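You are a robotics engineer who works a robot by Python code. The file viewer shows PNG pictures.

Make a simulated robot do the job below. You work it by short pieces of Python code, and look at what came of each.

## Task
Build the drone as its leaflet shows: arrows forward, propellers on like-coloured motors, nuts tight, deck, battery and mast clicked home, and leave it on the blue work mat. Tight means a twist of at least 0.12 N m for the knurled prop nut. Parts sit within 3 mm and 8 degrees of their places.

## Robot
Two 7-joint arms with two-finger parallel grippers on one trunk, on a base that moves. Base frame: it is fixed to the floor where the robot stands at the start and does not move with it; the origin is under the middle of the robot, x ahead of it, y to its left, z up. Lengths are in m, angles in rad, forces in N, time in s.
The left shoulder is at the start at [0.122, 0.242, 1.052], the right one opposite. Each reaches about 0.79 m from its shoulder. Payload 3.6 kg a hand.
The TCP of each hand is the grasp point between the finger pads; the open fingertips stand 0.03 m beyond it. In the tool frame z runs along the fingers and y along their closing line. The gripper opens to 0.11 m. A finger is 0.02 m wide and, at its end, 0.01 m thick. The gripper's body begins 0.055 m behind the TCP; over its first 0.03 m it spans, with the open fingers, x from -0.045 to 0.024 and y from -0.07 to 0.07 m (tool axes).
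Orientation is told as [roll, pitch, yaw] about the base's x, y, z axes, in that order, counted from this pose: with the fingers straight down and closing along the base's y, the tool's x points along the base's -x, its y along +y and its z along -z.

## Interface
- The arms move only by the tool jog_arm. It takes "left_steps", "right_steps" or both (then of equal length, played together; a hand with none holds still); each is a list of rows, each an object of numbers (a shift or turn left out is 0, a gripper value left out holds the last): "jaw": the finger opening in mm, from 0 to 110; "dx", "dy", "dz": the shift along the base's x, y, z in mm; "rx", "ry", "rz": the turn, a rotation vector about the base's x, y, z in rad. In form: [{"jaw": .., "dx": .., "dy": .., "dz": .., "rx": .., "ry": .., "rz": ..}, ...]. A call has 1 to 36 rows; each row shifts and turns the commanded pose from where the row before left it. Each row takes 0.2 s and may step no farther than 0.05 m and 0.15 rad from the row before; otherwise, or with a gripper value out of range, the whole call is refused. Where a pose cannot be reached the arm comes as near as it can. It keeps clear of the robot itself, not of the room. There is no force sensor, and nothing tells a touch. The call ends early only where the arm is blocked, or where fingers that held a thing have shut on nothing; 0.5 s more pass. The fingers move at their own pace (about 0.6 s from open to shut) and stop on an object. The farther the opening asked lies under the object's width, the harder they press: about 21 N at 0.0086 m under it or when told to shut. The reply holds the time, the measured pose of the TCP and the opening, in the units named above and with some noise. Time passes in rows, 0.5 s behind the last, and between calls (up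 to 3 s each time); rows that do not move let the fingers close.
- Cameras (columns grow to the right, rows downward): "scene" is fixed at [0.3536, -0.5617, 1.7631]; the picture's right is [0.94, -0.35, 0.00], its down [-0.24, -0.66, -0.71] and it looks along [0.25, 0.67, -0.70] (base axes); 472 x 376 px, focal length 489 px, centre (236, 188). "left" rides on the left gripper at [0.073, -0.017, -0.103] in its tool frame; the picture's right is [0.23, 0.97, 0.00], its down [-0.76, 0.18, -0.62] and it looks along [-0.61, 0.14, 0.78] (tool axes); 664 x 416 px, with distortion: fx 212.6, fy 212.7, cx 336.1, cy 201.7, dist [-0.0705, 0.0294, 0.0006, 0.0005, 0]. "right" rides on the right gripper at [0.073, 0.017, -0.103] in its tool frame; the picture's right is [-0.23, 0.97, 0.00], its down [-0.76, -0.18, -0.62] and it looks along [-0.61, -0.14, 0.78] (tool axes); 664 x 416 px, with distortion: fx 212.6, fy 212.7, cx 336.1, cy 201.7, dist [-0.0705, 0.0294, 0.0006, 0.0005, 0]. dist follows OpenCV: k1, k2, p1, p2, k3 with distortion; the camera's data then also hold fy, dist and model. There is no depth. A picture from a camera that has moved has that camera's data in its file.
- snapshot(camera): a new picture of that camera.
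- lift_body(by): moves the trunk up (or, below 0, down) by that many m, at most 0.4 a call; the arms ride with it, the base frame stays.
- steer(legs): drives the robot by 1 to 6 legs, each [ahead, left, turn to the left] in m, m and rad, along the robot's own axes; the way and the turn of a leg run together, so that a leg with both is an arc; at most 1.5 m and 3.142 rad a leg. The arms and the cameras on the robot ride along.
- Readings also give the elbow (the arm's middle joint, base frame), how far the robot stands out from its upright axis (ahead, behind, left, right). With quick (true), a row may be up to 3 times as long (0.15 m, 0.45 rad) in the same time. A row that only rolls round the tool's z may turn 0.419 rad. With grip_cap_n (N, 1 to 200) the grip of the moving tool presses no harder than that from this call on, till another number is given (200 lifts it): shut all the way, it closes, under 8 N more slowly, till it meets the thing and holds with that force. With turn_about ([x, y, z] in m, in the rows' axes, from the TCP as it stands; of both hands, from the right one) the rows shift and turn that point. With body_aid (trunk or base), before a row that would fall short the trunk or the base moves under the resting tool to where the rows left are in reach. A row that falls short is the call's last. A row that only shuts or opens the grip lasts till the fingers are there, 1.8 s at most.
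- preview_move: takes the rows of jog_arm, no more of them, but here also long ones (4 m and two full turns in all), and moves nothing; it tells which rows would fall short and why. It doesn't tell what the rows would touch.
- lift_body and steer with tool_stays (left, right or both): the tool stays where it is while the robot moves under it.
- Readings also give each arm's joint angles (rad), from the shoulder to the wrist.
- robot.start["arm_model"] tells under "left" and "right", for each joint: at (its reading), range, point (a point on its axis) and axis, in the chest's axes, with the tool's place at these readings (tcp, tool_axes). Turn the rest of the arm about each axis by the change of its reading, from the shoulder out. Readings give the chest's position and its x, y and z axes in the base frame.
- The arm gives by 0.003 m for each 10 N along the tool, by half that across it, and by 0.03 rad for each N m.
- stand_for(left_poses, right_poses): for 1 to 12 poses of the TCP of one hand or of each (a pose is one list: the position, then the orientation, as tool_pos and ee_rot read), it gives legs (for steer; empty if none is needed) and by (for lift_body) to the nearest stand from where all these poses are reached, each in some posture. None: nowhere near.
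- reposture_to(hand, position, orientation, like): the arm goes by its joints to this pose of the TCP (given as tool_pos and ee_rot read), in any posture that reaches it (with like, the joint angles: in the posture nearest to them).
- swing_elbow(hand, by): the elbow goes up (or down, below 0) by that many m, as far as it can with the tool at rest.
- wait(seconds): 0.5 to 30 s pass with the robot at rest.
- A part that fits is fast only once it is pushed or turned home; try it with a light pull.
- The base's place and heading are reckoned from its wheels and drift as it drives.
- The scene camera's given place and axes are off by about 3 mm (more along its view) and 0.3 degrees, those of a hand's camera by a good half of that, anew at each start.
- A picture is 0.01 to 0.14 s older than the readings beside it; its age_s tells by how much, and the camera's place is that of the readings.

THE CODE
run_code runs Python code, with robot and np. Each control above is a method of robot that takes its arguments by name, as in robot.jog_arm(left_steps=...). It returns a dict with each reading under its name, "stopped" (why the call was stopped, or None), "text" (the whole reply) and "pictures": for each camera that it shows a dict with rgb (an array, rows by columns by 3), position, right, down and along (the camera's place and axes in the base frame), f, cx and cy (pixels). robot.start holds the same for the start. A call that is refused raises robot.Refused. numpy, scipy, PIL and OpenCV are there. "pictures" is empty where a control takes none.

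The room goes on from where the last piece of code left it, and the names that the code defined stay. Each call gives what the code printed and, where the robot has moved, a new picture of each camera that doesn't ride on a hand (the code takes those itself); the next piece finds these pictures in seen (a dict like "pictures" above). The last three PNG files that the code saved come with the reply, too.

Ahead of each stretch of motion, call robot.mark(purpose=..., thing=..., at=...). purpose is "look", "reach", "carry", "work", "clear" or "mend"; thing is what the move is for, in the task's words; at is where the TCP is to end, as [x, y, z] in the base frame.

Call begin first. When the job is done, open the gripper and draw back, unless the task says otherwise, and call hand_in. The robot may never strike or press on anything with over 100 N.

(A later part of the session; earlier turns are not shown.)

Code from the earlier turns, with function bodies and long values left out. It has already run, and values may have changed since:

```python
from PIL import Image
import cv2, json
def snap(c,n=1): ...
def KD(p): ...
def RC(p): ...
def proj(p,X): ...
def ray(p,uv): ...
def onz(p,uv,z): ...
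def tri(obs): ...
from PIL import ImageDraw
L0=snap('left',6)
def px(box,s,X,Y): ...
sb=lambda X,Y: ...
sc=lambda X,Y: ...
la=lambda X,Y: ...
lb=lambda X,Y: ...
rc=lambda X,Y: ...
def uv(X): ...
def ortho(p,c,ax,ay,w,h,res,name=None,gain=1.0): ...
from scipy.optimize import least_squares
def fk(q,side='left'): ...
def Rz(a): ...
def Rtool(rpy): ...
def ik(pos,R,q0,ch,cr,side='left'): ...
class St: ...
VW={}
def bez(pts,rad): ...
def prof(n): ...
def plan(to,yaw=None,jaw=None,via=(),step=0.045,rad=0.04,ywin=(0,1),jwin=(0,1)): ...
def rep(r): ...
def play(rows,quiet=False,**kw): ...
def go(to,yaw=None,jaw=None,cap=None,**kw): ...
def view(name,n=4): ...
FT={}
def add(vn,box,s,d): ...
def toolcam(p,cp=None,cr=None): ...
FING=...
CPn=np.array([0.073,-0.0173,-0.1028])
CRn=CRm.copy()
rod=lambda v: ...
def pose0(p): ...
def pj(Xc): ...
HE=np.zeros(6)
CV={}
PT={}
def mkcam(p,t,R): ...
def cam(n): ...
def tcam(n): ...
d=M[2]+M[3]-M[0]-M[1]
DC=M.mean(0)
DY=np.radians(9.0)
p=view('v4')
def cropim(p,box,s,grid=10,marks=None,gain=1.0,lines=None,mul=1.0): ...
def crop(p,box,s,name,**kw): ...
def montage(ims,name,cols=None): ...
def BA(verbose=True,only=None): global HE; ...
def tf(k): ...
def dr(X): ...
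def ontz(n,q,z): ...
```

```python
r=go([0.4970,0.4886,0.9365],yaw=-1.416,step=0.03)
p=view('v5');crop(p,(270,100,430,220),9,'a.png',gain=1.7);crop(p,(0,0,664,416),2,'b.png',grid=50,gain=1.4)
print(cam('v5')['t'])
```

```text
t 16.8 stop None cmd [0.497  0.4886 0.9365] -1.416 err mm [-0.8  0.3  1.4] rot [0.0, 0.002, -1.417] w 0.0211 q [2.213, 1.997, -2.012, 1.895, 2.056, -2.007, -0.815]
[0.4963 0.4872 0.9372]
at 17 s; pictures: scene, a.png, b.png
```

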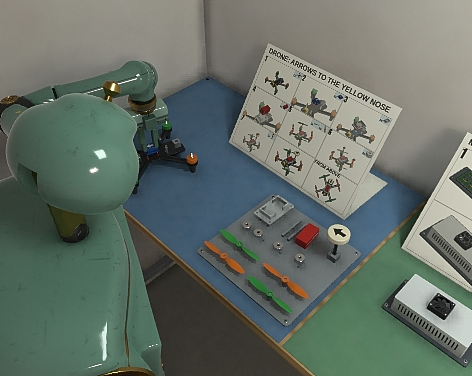

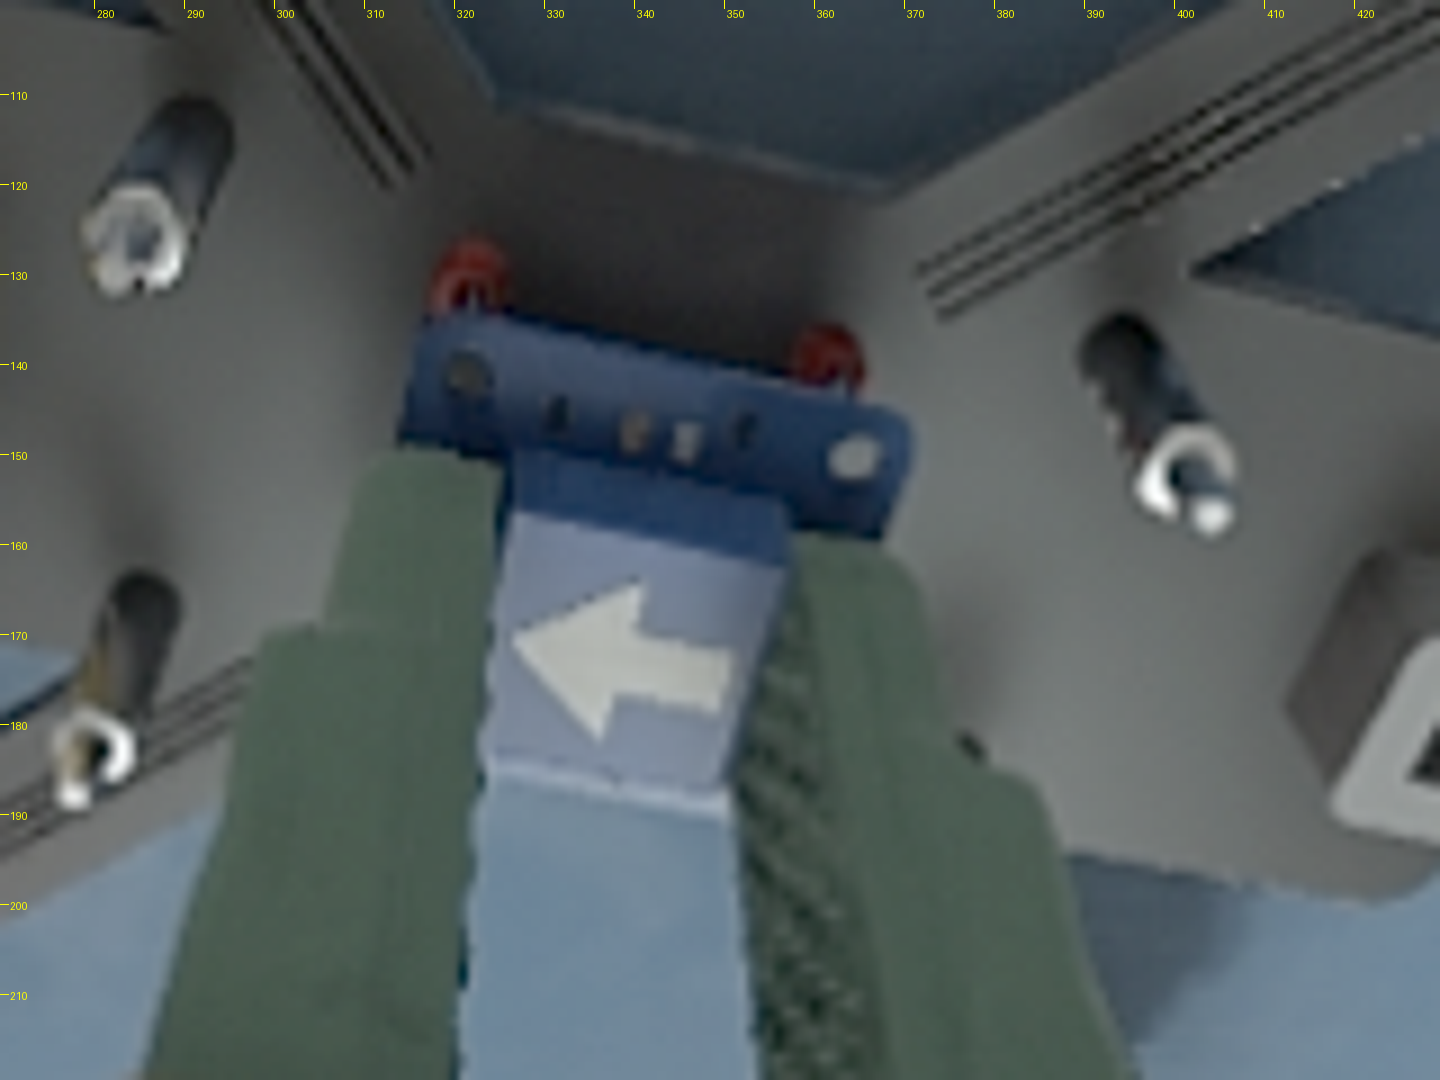

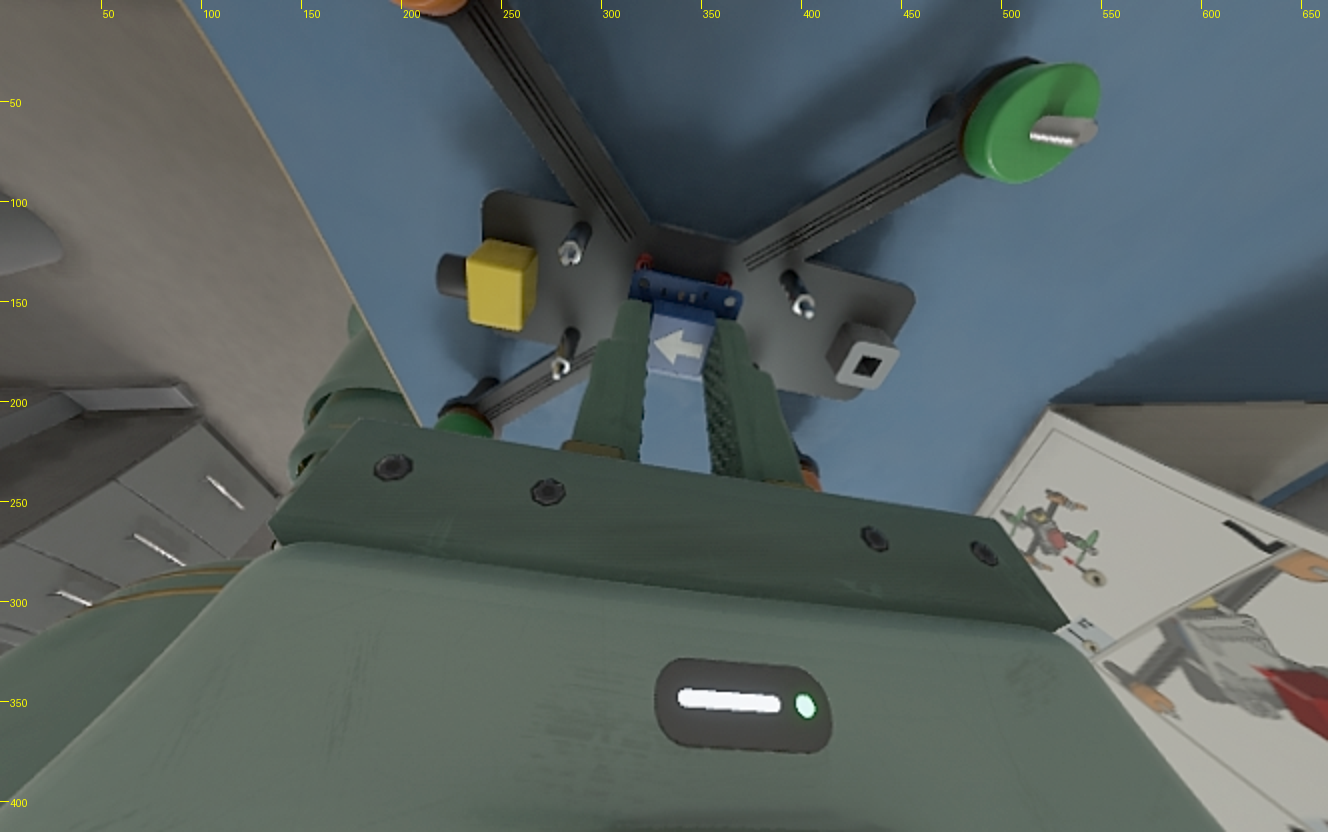

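```python
add('v5',(270,100),9,{'red2':(469,289),'red3':(831,367),'st2':(135,238),'st3':(1187,473),'st1':(94,749),'sp1':(74,795),'sp2':(115,277),'sp3':(1212,516)})
add('v4',(260,60),7,{'sp1':(243,653),'sp3':(914,480),'sp4':(801,769)})
add('v5',(0,0),2,{'sock':(868.5,366)})
BA(only=3)
c5=cam('v5')
for k in ['pin2','pin3','red2','red3','st1','st2','st3','sp1','sp3','sock']: print(k,PT[k],dr(PT[k]),(PT[k]-c5['t'])@c5['R'])
h=[ontz('v5',px((270,100),9,*q),0.0342) for q in [(467,375),(854,458)]];print(h)
montage([cropim(VW['v5'],(475,20,560,100),8,marks=proj(c5,[PT['gRt']])),cropim(VW['v5'],(385,130,470,210),8,marks=proj(c5,[PT['sock']]),gain=1.5)],'a.png')
```

```text
HE [-0.558  -1.0234 -0.3182 -0.1152  1.6107  2.473 ] g [ 2.2701 -0.446   0.0212]
v4 d [ 0.1  0.3 -0.2 -0.   0.   0.2] t-cmd [-2.2 -1.   1.1] rms 0.15 []
L0 d [ 1.   0.9  0.1  0.3 -0.1 -1. ] t-cmd [ 1.6  0.6 -0.1] rms 0.2 []
v5 d [-0.1 -0.3  0.2  0.  -0.  -0.1] t-cmd [-0.8 -1.7  0.9] rms 0.09 []
pin2 [0.478  0.5003 0.8979] [-0.014   0.0156  0.8979] [ 0.016  -0.016   0.0395]
pin3 [0.5077 0.5051 0.8976] [0.0161 0.0156 0.8976] [0.0161 0.0141 0.0397]
red2 [0.4777 0.5006 0.8901] [-0.0142  0.0159  0.8901] [ 0.0163 -0.0162  0.0473]
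red3 [0.5075 0.5054 0.8901] [0.0159 0.016  0.8901] [0.0166 0.014  0.0473]
st1 [0.4605 0.4608 0.9105] [-0.0374 -0.0207  0.9105] [-0.0204 -0.0392  0.0269]
st2 [0.4537 0.5028 0.9103] [-0.0376  0.0219  0.9103] [ 0.0222 -0.0396  0.0271]
st3 [0.5298 0.5151 0.9109] [0.0395 0.0221 0.9109] [0.0227 0.0375 0.0265]
sp1 [0.4603 0.46   0.9162] [-0.0379 -0.0215  0.9162] [-0.0211 -0.0397  0.0212]
sp3 [0.531  0.5144 0.9155] [0.0405 0.0212 0.9155] [0.0218 0.0386 0.0219]
sock [0.5729 0.4995 0.9006] [ 0.0796 -0.      0.9006] [0.0007 0.0777 0.0367]
[array([ 0.0146, -0.0153,  0.0342]), array([0.0148, 0.0151, 0.0342])]
at 17 s; pictures: a.png
```

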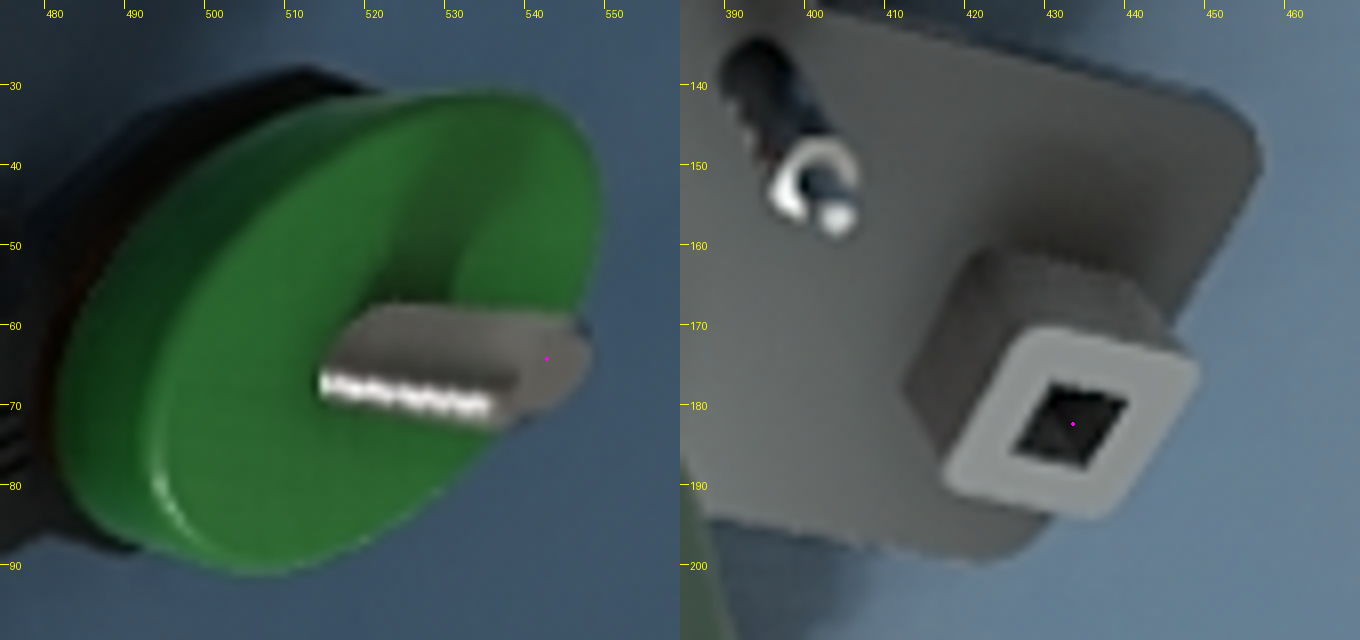

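```python
add('v5',(475,20),8,{'gRt':(551,364)})
r=play([dict(dx=-1.05,dy=0.95,dz=-1.5),dict(dz=-2),dict(dz=-2.5),dict(dz=-2.5)])
p=view('v6');c=cam('v6');crop(p,(270,100,430,220),9,'a.png',gain=1.7,marks=proj(c,[PT[k] for k in ['pin2','pin3','st1','st2','st3']]))
print(c['t'])
```

```text
t 17.8 stop None cmd [0.496  0.4895 0.928 ] -1.416 err mm [ 0.2 -1.   0.6] rot [-0.002, 0.0, -1.416] w 0.0211 q [2.217, 1.997, -2.039, 1.887, 2.03, -1.976, -0.836]
[0.4952 0.4879 0.9289]
at 18 s; pictures: scene, a.png
```

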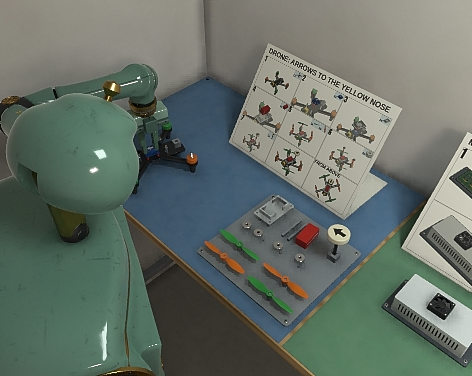

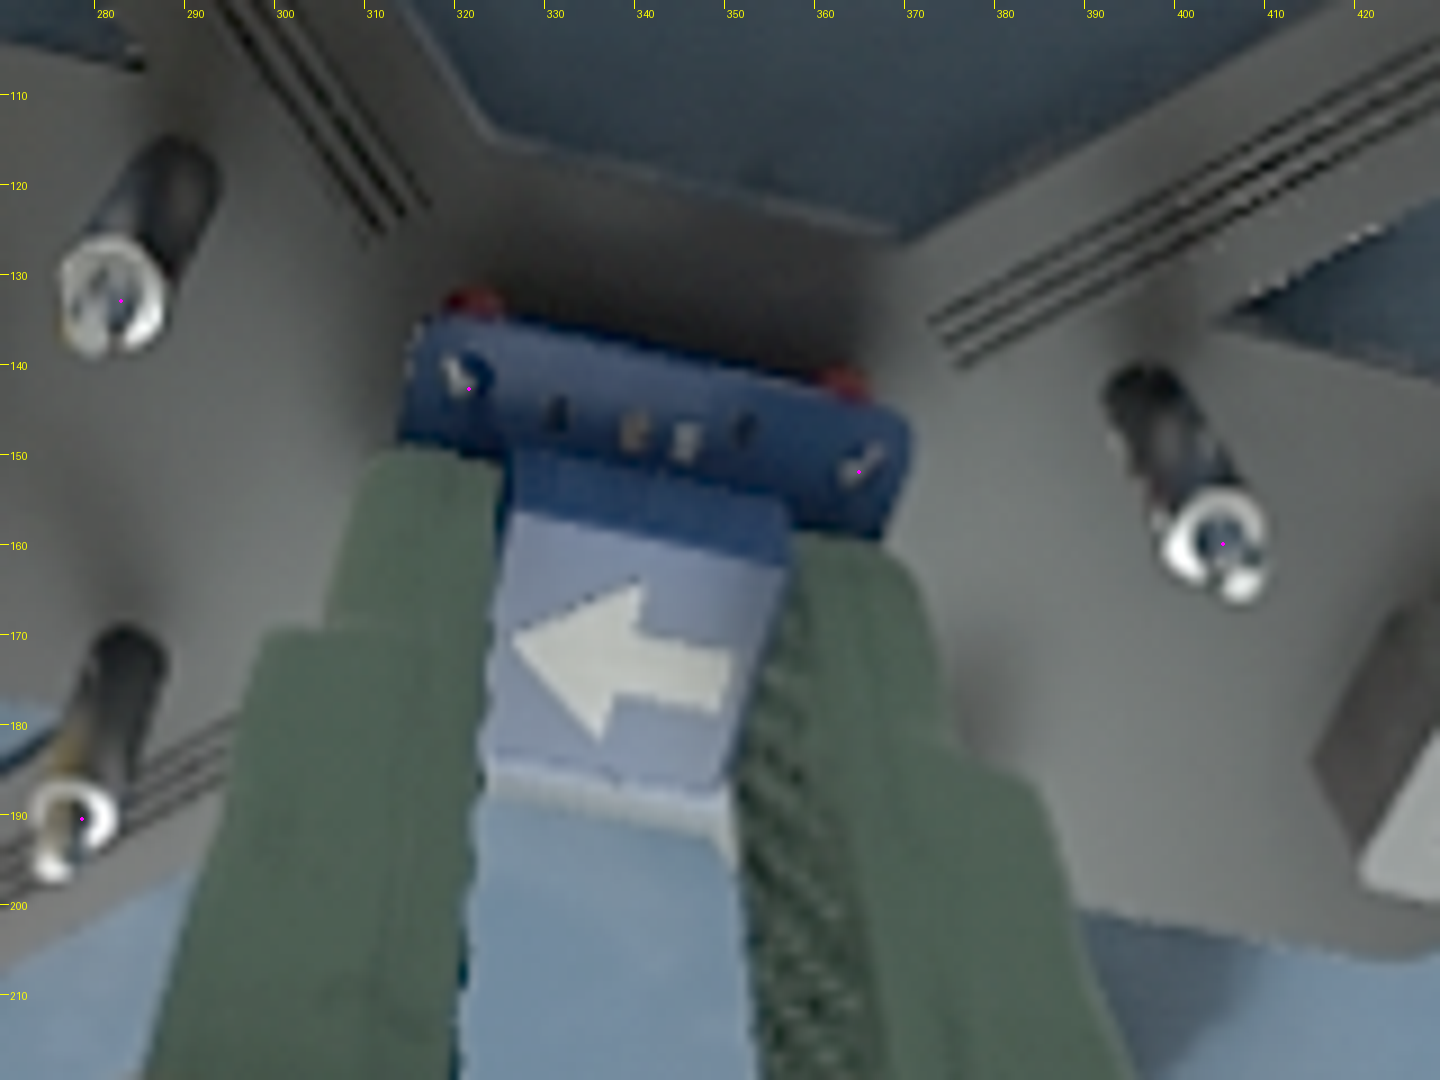

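```python
def gray(a): return a.astype(np.float32).mean(2)
def track(ca,cb,X,w=0.012,srch=0.004,res=0.0002,Xb=None):
    # finds in view cb the point X seen in view ca (patch on the level plane through X)
    Xb=X if Xb is None else Xb
    A=gray(ortho(ca,X,[1,0,0],[0,1,0],w+1e-9,w+1e-9,res));B=gray(ortho(cb,Xb,[1,0,0],[0,1,0],w+2*srch+1e-9,w+2*srch+1e-9,res))
    m=cv2.matchTemplate(B,A,cv2.TM_CCOEFF_NORMED);_,mx,_,(i,j)=cv2.minMaxLoc(m)
    di=dj=0
    if 0<i<m.shape[1]-1: di=0.5*(m[j,i-1]-m[j,i+1])/(m[j,i-1]-2*mx+m[j,i+1])
    if 0<j<m.shape[0]-1: dj=0.5*(m[j-1,i]-m[j+1,i])/(m[j-1,i]-2*mx+m[j+1,i])
    d=np.array([(i+di)*res-srch,(j+dj)*res-srch,0]);return proj(cb,Xb+d)[0],mx
def relpose(ref,n,Xs,w=0.012,thr=0.75,srch=0.004):
    # hand pose of view n relative to the (static) points Xs as seen in view ref
    ca=cam(ref) if isinstance(ref,str) else ref;t0,R0_=pose0(VW[n]);cb=mkcam(VW[n],t0,R0_);o=[(X,*track(ca,cb,np.array(X),w,srch)) for X in Xs];sc_=[round(float(x[2]),2) for x in o];o=[x for x in o if x[2]>thr]
    XX=np.array([x[0] for x in o]);UU=np.array([x[1] for x in o])
    def f(x):
        x=x/1000;c=mkcam(VW[n],t0+x[:3],rod(x[3:])@R0_);return np.r_[(proj(c,XX)-UU).ravel()/0.2,x/np.array([.005,.005,.005,.0007,.0007,.01])]
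    s=least_squares(f,np.zeros(6),loss='soft_l1');x=s.x/1000;c=mkcam(VW[n],t0+x[:3],rod(x[3:])@R0_)
    print(n,'vis t',c['t'],'t-cmd',((c['t']-VW[n]['cmd'][0])*1000).round(1),'vis-read',s.x.round(1),'score',sc_,'rms',np.sqrt((s.fun[:-6]**2).mean()).round(1)*0.2)
    return c
DF=[PT[k] for k in ['st1','st2','st3','sock','gRt']]
relpose('v5','v6',DF)
robot.mark(purpose='work',thing='flight controller board',at=[0.496,0.4895,0.922])
r=play([dict(dz=-2.5),dict(dz=-2),dict(dz=-1.5)])
p=view('v7');c=relpose('v5','v7',DF);crop(p,(270,100,430,220),9,'a.png',gain=1.7,marks=proj(c,[PT[k] for k in ['pin2','pin3','st1','st2','st3']]))
```

```text
v6 vis t [0.496  0.4876 0.9287] t-cmd [ 0.  -1.9  0.7] vis-read [ 0.7 -0.3 -0.2 -0.   0.1 -0.3] score [0.95, 0.91, 0.97, 0.99, 0.98] rms 0.06
t 18.6 stop None cmd [0.496  0.4895 0.922 ] -1.416 err mm [-1.   0.3  1. ] rot [-0.002, 0.002, -1.417] w 0.0211 q [2.218, 1.998, -2.054, 1.885, 2.012, -1.955, -0.846]
v7 vis t [0.4959 0.4876 0.9245] t-cmd [-0.1 -2.   2.5] vis-read [ 0.3 -0.9  0.4 -0.   0.1 -0. ] score [0.93, 0.9, 0.95, 0.99, 0.97] rms 0.1
at 19 s; pictures: scene, a.png
```

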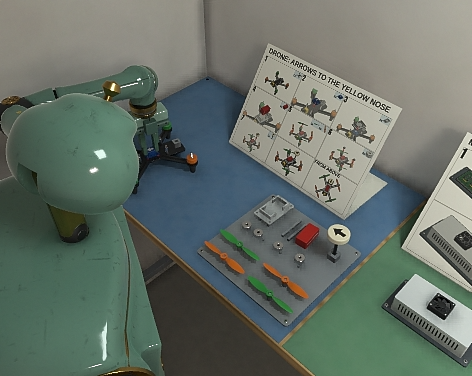

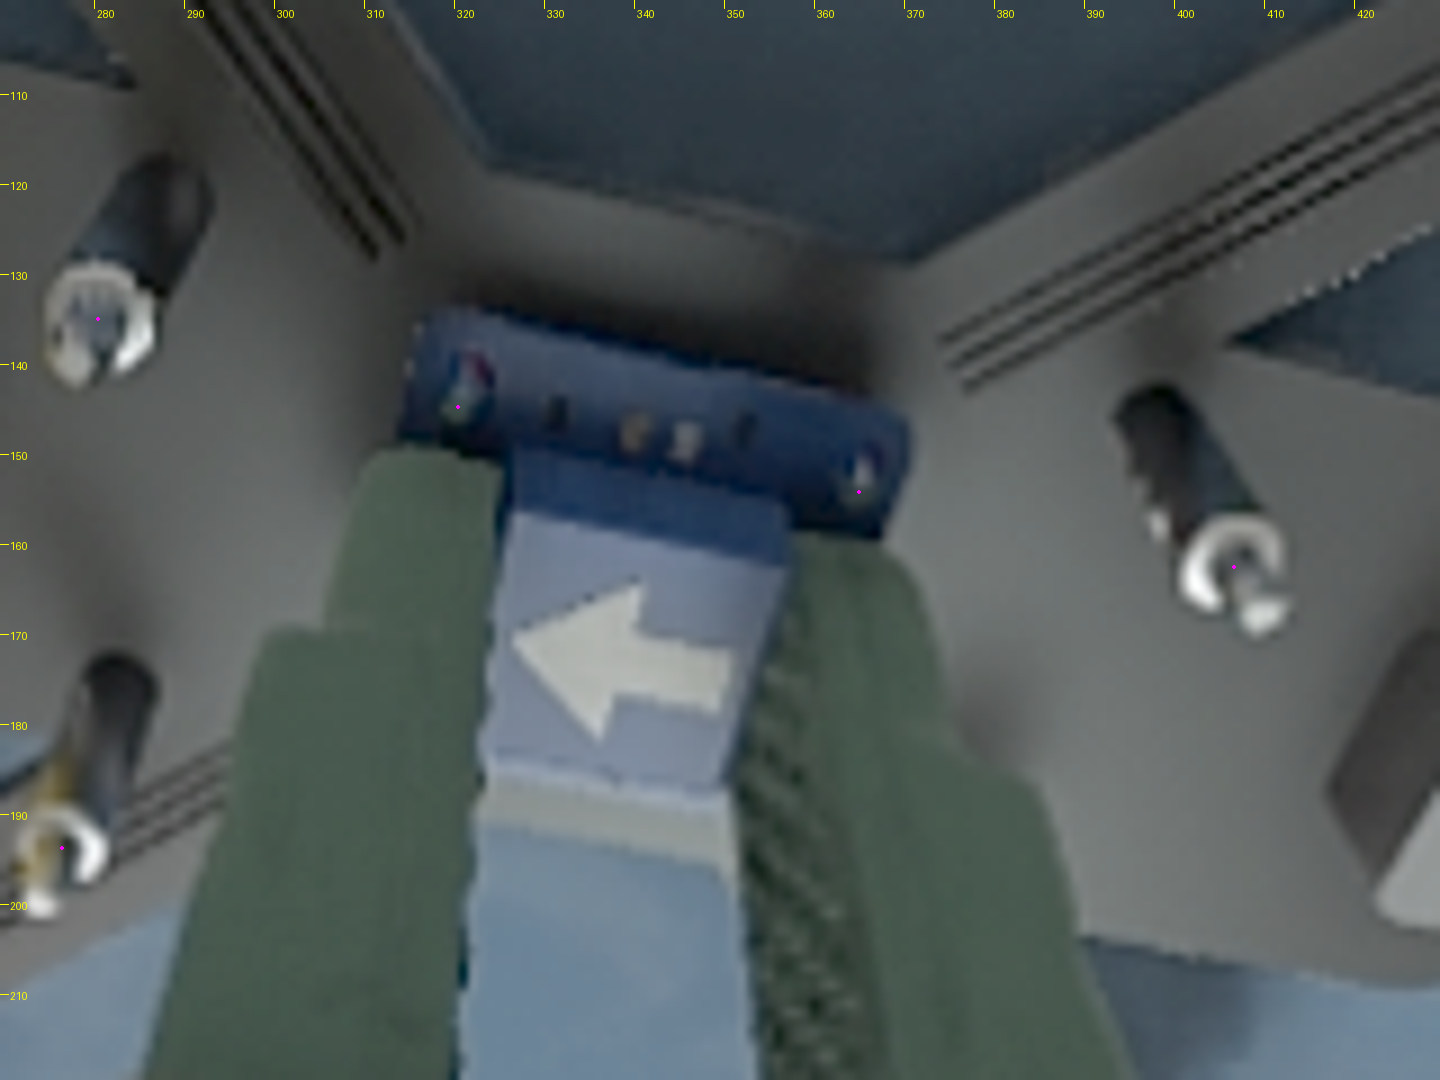

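```python
add('v0',(95,25),6,{'dc1':(1036,479),'dc2':(1203,443),'dc3':(1284,729),'dc4':(1137,755)})
add('v1',(300,50),7,{'dc1':(587,629),'dc2':(811,645),'dc4':(524,967)})
add('v2',(385,55),6,{'dc1':(626,1074),'dc2':(799,1110)})
def dk(X): return Rz(-np.radians(23.4))@(X-np.r_[(PT['dh2']+PT['dh4'])[:2]/2,0])
for k in ['dc1','dc2','dc4','dh1','dh2','dh4']: X,e=tf(k);print(k,dk(X),e)
im=cropim(VW['v4'],(470,190,664,360),6,gain=1.1,grid=0).rotate(115,expand=False);im.save('a.png')
im=cropim(VW['v7'],(490,220,664,416),6,gain=1.1,grid=0).rotate(115,expand=False);im.save('b.png')
```

```text
dc1 [-0.0333 -0.0186  0.8767] [array([0. , 0.2]), array([-0.1, -0. ]), array([ 0.2, -0.1])]
dc2 [-0.0336  0.0187  0.8778] [array([-0.1,  0.2]), array([ 0.1, -0.1]), array([ 0. , -0.1])]
dc4 [ 0.032  -0.0177  0.8777] [array([-0.1,  0.7]), array([ 0.3, -0.7])]
dh1 [-0.0394 -0.0214  0.8658] [array([0., 0.]), array([-0. , -0.1]), array([-0. ,  0.1])]
dh2 [-0.0394  0.0215  0.8655] [array([-0.,  0.]), array([0. , 0.1]), array([ 0.1, -0.1])]
dh4 [ 0.0394 -0.0215  0.8654] [array([-0.,  0.]), array([ 0., -0.])]
at 19 s; pictures: a.png, b.png
```

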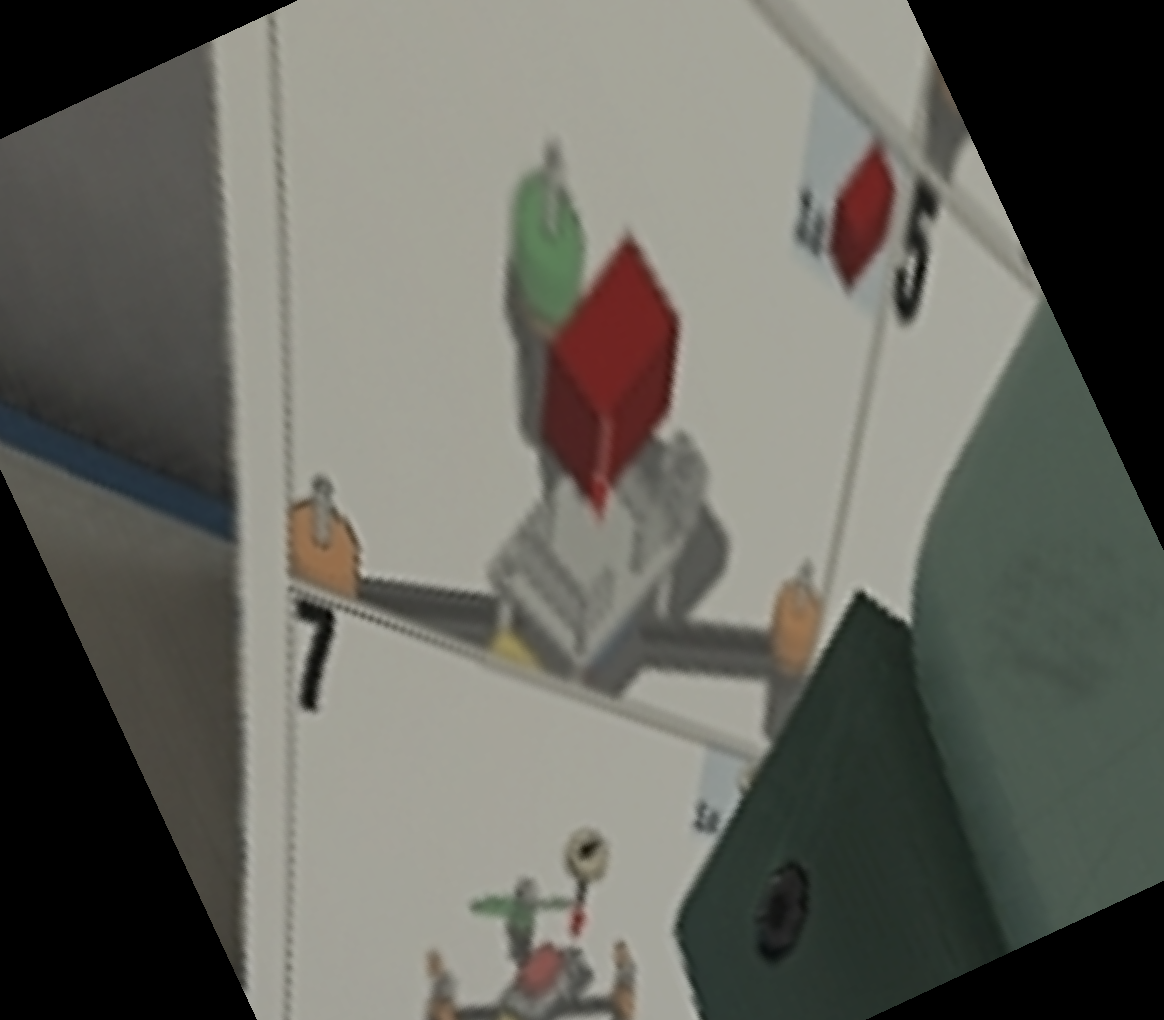

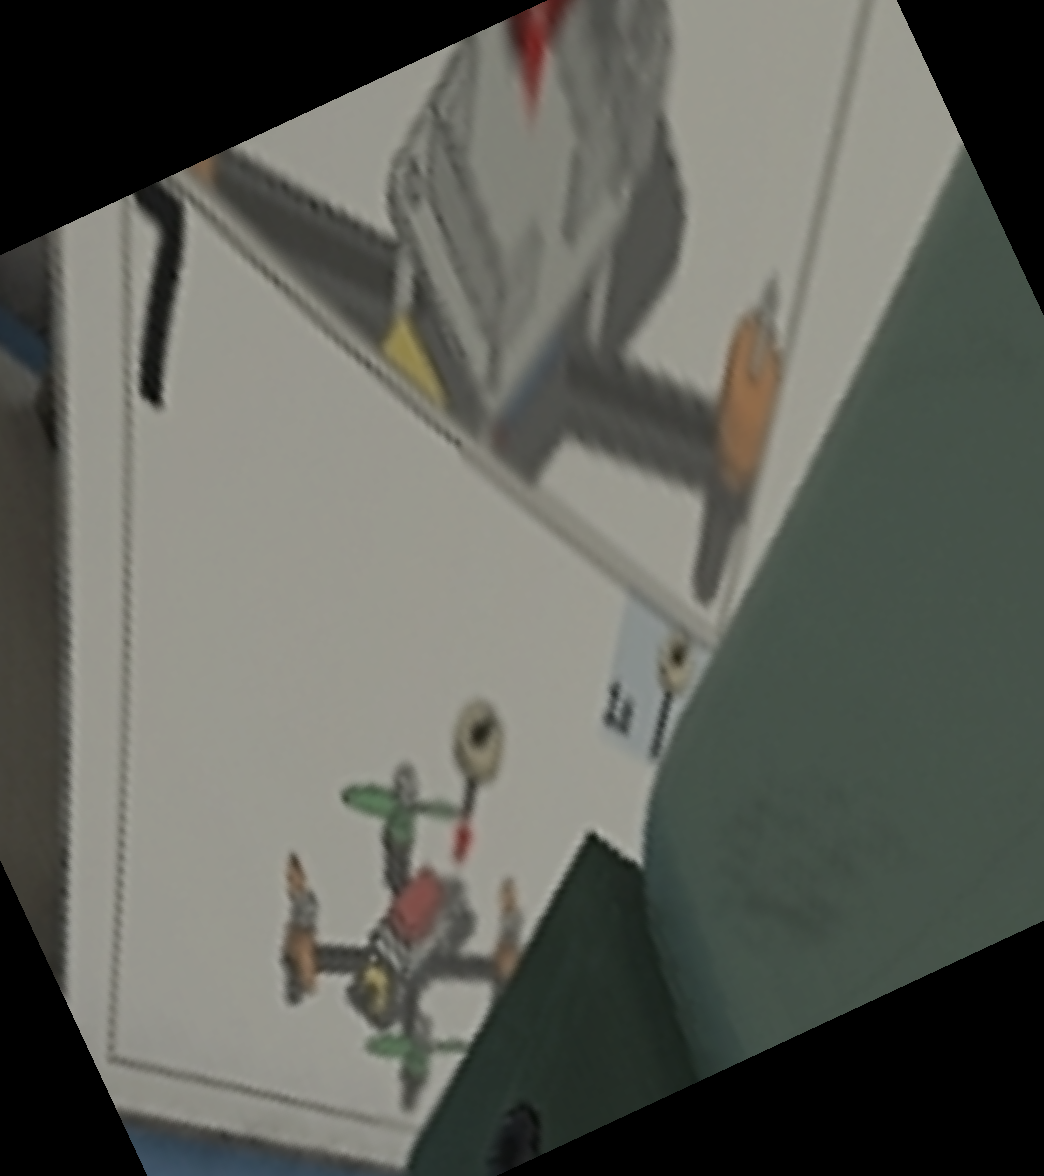

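```python
robot.mark(purpose='clear',thing='flight controller board',at=[0.496,0.4895,0.975])
r=play([dict(dz=1.5,jaw=27),dict(dz=1,jaw=31),dict(dz=12,jaw=32),dict(dz=22),dict(dz=16)])
p=view('v8');c=relpose('v5','v8',DF);crop(p,(260,70,440,210),7,'a.png',gain=1.6,marks=proj(c,[PT[k] for k in ['pin2','pin3','st1','st2','st3']]))
dC=(PT['dh2']+PT['dh4'])/2;dY=np.radians(23.4)-np.pi/2
robot.mark(purpose='reach',thing='deck',at=[dC[0],dC[1],0.897])
r=go([dC[0],dC[1]+0.001,0.93],yaw=dY,jaw=84,via=[[0.52,0.46,0.99],[dC[0],dC[1]+0.001,0.975]],ywin=(0,0.85),jwin=(0.05,0.8))
p=view('v9');crop(p,(0,0,664,416),2,'b.png',grid=50,gain=1.2);crop(p,(250,80,440,230),7,'c.png',marks=proj(cam('v9'),[PT[k] for k in ['dh1','dh2','dh4','n1','n2']]))
```

```text
t 20.0 stop None cmd [0.496  0.4895 0.9745] -1.416 err mm [-0.1  1.4  1.3] rot [0.0, 0.002, -1.416] w 0.0311 q [2.178, 1.979, -1.876, 1.906, 2.187, -2.15, -0.728]
v8 vis t [0.4956 0.488  0.9754] t-cmd [-0.4 -1.6  0.9] vis-read [ 0.6 -1.1 -0.4 -0.1 -0.  -0.3] score [0.85, 0.91, 0.91, 0.99, 0.94] rms 0.06
t 22.8 stop None cmd [0.7387 0.1949 0.93  ] -1.162 err mm [-2.3  0.1  0.7] rot [0.0, 0.002, -1.156] w 0.0847 q [1.861, 0.878, -1.92, 1.672, 2.094, -1.571, 0.08]
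at 23 s; pictures: scene, a.png, b.png, c.png
```

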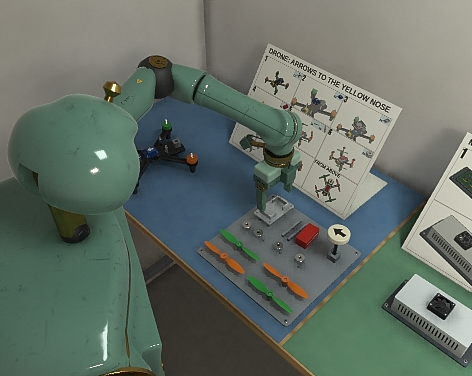

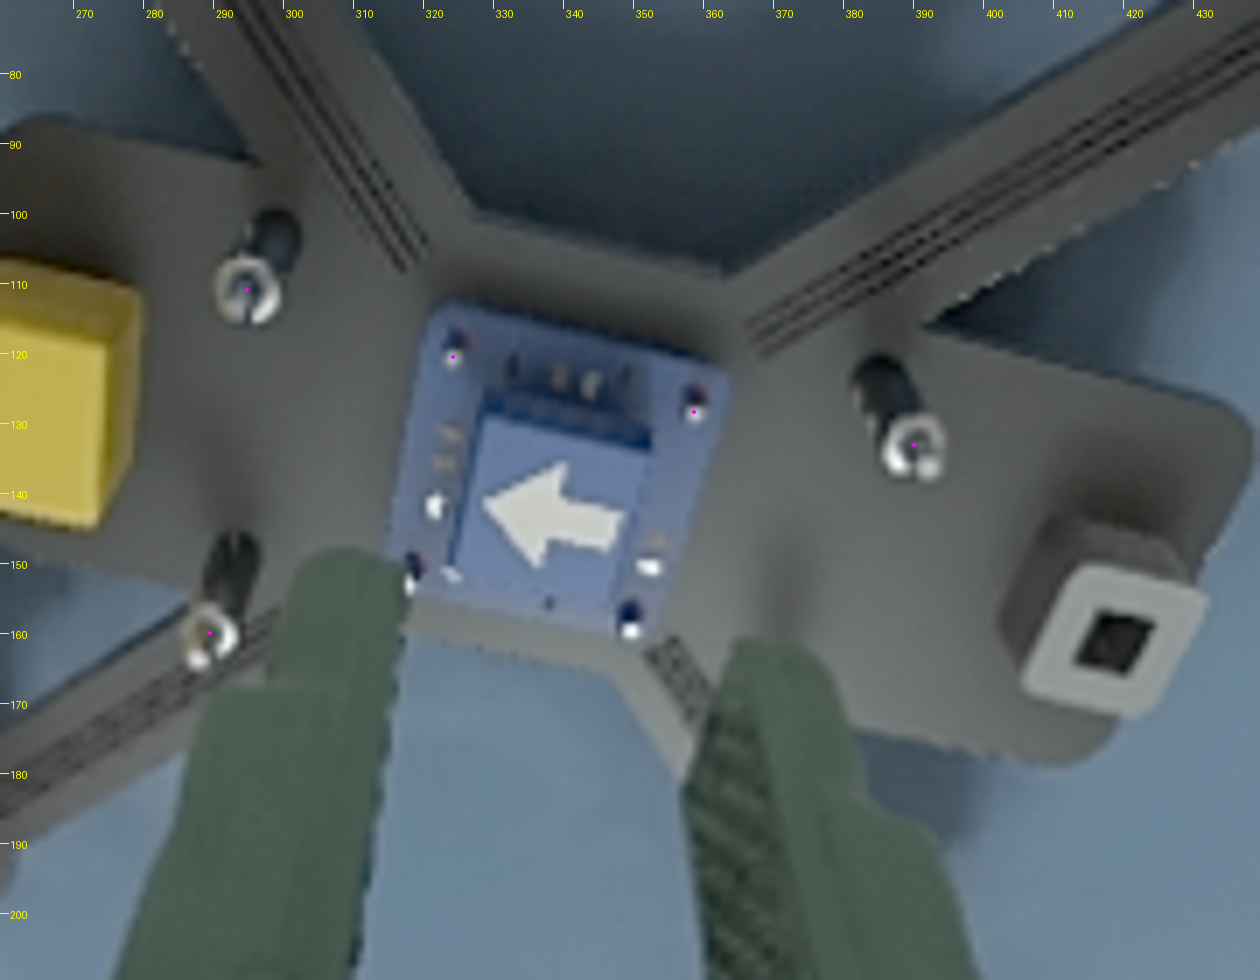

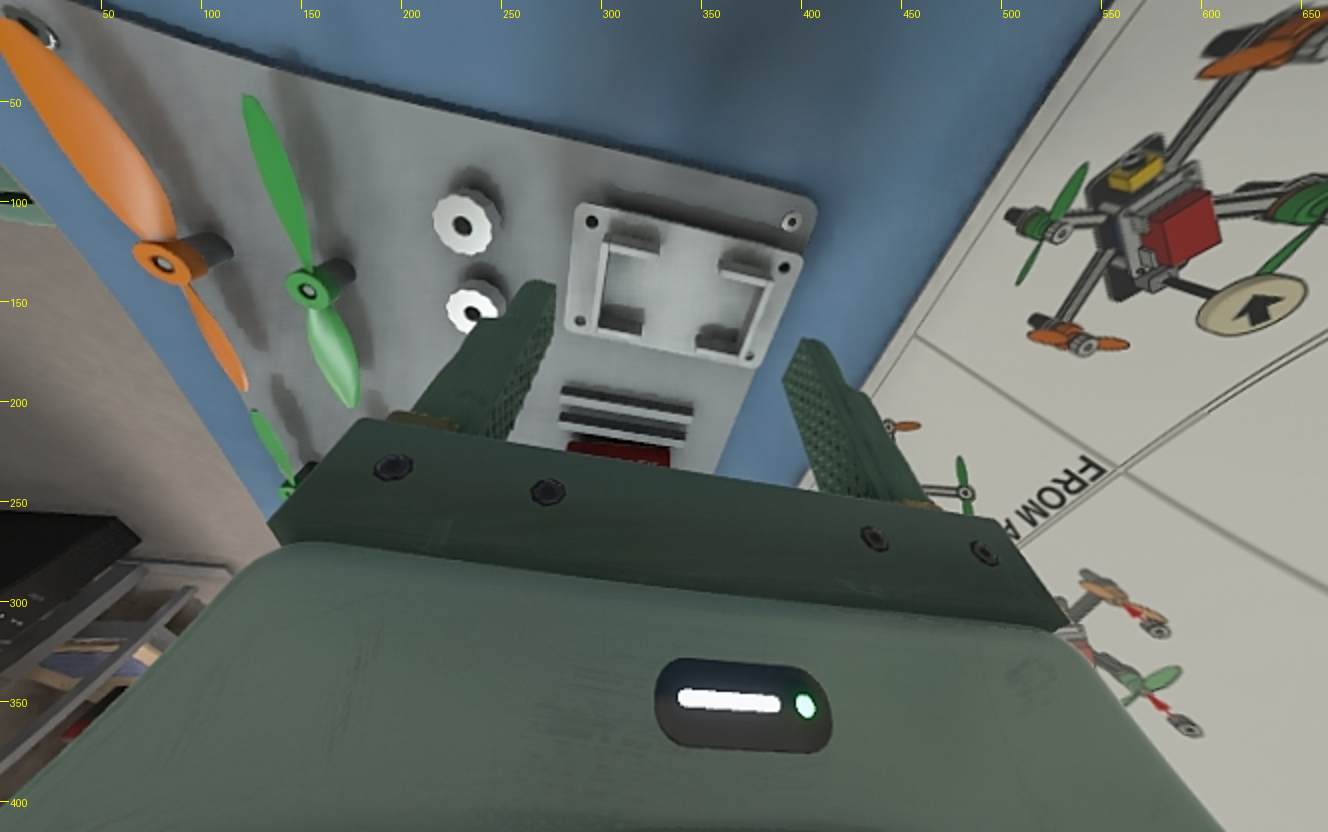

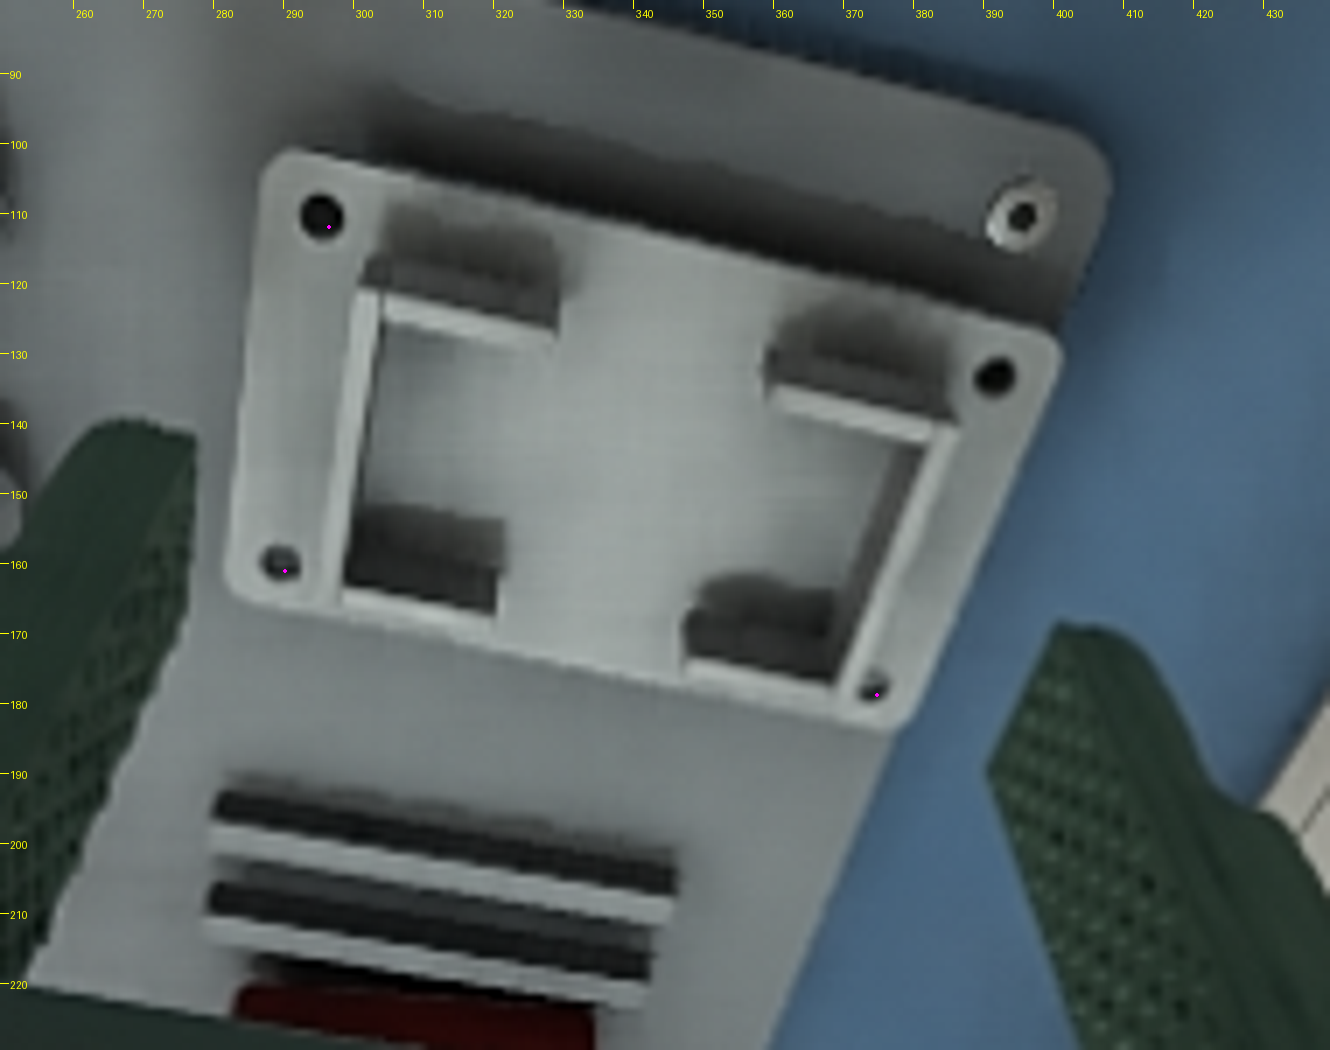

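```python
add('v9',(250,80),7,{'dh2':(321,217),'dh1':(281,563),'dh3':(995,376),'dh4':(874,686),'scrD':(1021,216),'dc2':(359,286),'dc3':(960,427)})
crop(VW['v9'],(55,80,265,180),7,'a.png')
cropim(VW['v9'],(490,0,664,380),4,grid=0).rotate(90,expand=True).save('b.png')
```

```text
at 23 s; pictures: a.png, b.png
```

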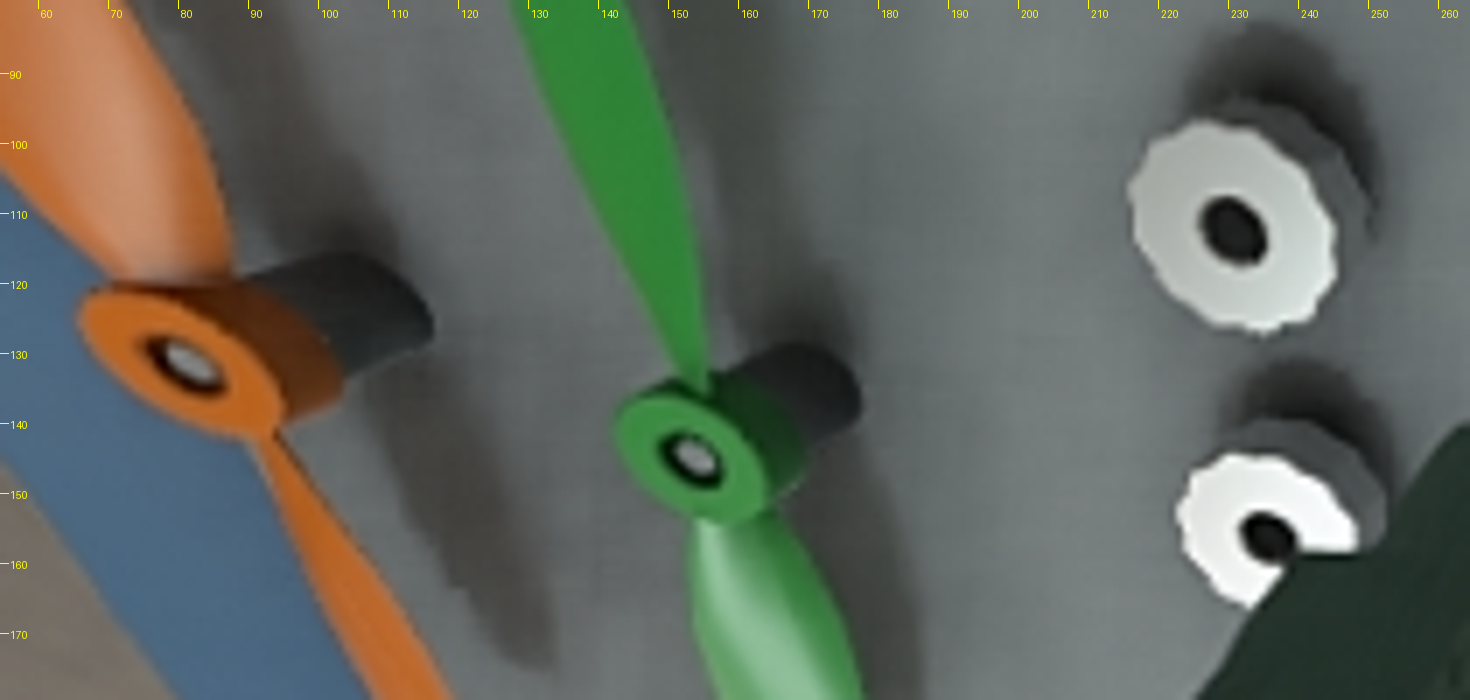

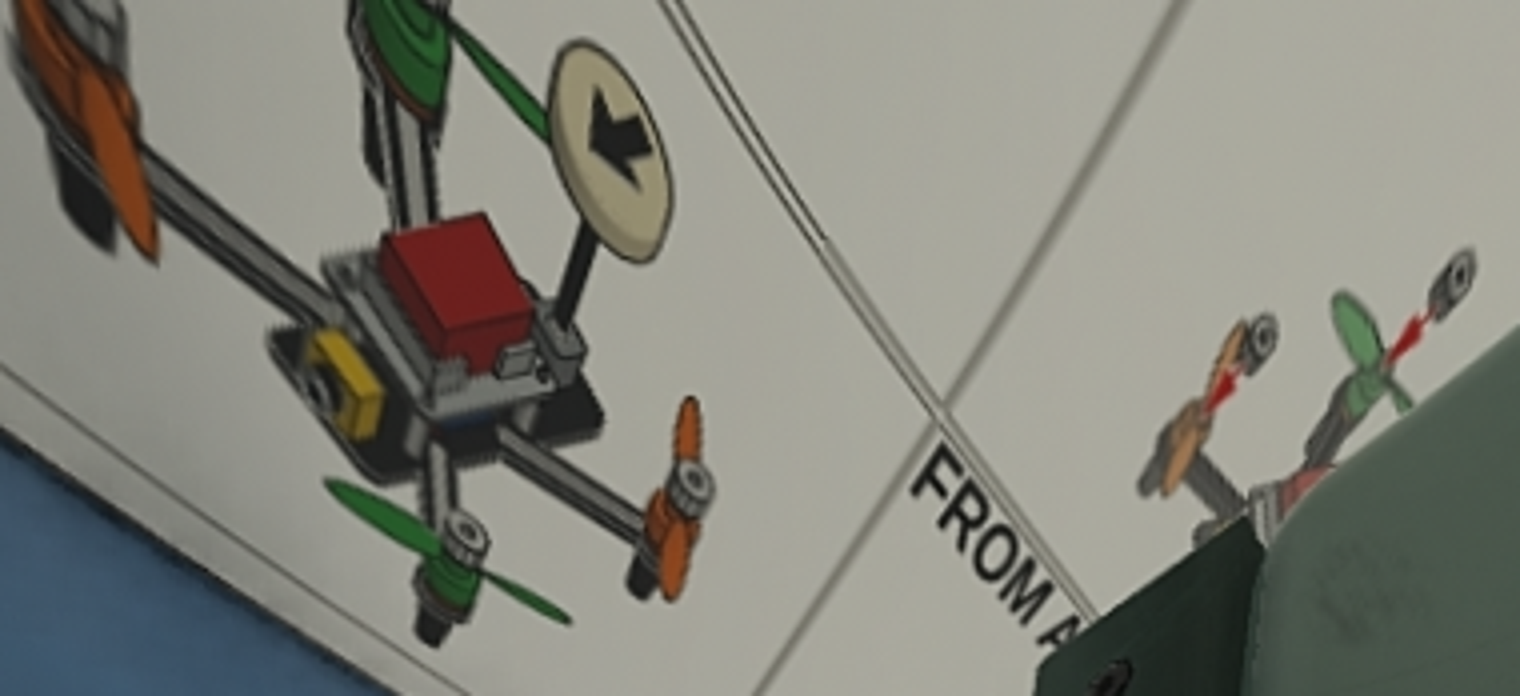

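```python
add('v9',(55,80),7,{'n1':(1233,230),'n2':(1268,537),'pG1':(692,460),'pO1':(184,364)})
add('L0',(10,90),5,{'pO1':(679,214),'pG1':(797,370),'pG2':(254,303),'pO2':(425,446),'n4':(668,590)})
add('v8',(260,70),7,{'pin2':(453,357),'pin3':(694,412),'pin4':(631,629),'st2':(247,290),'st3':(913,445),'st1':(209,633),'sp1':(196,658),'sp3':(928,468),'sock':(1115,643)})
BA()
for k in ['dh1','dh2','dh3','dh4','scrD','n1','n2','n3','n4','pO1','pG1','pG2','pO2']: print(k,PT[k],uv(PT[k]))
dC=np.mean([PT['dh%d'%i] for i in (1,2,3,4)],0);d=PT['dh3']+PT['dh4']-PT['dh1']-PT['dh2'];dY=np.arctan2(d[1],d[0])-np.pi/2
def yawof(R): return np.arctan2(-R[1,0],-R[0,0])
print(dC,dY,cam('v9')['t'],yawof(cam('v9')['R']))
```

```text
HE [-1.0798 -1.0807  0.1284 -1.2855  0.1114  2.4275] g [ 1.9544 -0.5037 -0.0092]
v0 d [-0.2 -0.   0.1 -0.2 -0.  -0.3] t-cmd [ 0.  -0.6  0.3] rms 0.17 []
v1 d [-0.4 -0.1 -0.3 -0.   0.2  0.4] t-cmd [-0.3 -1.1  0.9] rms 0.14 []
v2 d [-0.   0.2  0.   0.   0.   0. ] t-cmd [-0.4 -1.   0.9] rms 0.12 []
v3 d [ 0.1  0.1  0.1  0.  -0.  -0. ] t-cmd [-0.3 -0.7  1.6] rms 0.05 []
v4 d [-0.2  0.6 -0.   0.1  0.1 -0.1] t-cmd [-2.4 -0.7  1.2] rms 0.15 []
L0 d [ 0.6  0.1  0.9  0.1  0.  -2.7] t-cmd [ 1.1 -0.2  0.7] rms 0.21 []
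v5 d [-0.3  0.1  0.2 -0.1 -0.  -0. ] t-cmd [-1.  -1.3  0.9] rms 0.12 []
v8 d [ 0.4 -0.6 -0.  -0.1 -0.1  0.1] t-cmd [-0.6 -1.1  1.2] rms 0.08 []
v9 d [ 0.7 -0.2 -0.2  0.  -0.2 -0. ] t-cmd [-1.1 -0.7  0.3] rms 0.09 []
dh1 [0.711  0.159  0.8652] [ 0.7124 -0.1527  0.8652]
dh2 [0.6938 0.1983 0.8652] [ 0.7132 -0.1098  0.8652]
dh3 [0.7677 0.229  0.8592] [ 0.7932 -0.1127  0.8592]
dh4 [0.7833 0.1902 0.8646] [ 0.7911 -0.1545  0.8646]
scrD [0.7615 0.2433 0.8464] [ 0.7935 -0.0972  0.8464]
n1 [0.6545 0.169  0.8682] [ 0.6653 -0.1199  0.8682]
n2 [0.6714 0.1361 0.8683] [ 0.6668 -0.1569  0.8683]
n3 [0.7004 0.0831 0.8687] [ 0.6711 -0.2172  0.8687]
n4 [0.7313 0.0333 0.8693] [ 0.6783 -0.2753  0.8693]
pO1 [0.5692 0.0917 0.8779] [ 0.5555 -0.1546  0.8779]
pG1 [0.6148 0.1123 0.8777] [ 0.6054 -0.1549  0.8777]
Traceback (most recent call last):
  File "code29", line 6, in <module>
    for k in ['dh1','dh2','dh3','dh4','scrD','n1','n2','n3','n4','pO1','pG1','pG2','pO2']: print(k,PT[k],uv(PT[k]))
                                                                                                   ~~^^^
KeyError: 'pG2'
at 23 s; pictures: none, as the robot has not moved
```

```python
del FT['dh3']['v0'],FT['scrD']['v0']
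def yawof(R): return np.arctan2(-R[1,0],-R[0,0])
Hs=np.array([onz(cam('v9'),FT['dh%d'%i]['v9'],0.8651) for i in (1,2,3,4)]);dC=Hs.mean(0);d=Hs[2]+Hs[3]-Hs[0]-Hs[1];dY=np.arctan2(d[1],d[0])-np.pi/2
print(dC,dY,np.linalg.norm(Hs-np.roll(Hs,1,0),axis=1))
r=play(plan(np.array([dC[0]+0.0005,dC[1]+0.0008,0.8952]),yaw=dY,jaw=76,step=0.02)+[dict(jaw=0)],grip_cap_n=200)
p=view('v10');crop(p,(250,90,440,230),7,'a.png',marks=proj(cam('v10'),Hs));print(cam('v10')['t'])
```

```text
[0.7382 0.1944 0.8651] -1.1558004284875822 [0.0783 0.0429 0.0781 0.0432]
t 24.6 stop None cmd [0.7387 0.1952 0.8952] -1.156 err mm [-1.1  1.1  1.4] rot [-0.002, 0.004, -1.156] w 0.0661 q [1.782, 0.864, -1.92, 1.644, 2.019, -1.501, 0.054]
[0.7372 0.195  0.8963]
at 25 s; pictures: scene, a.png
```

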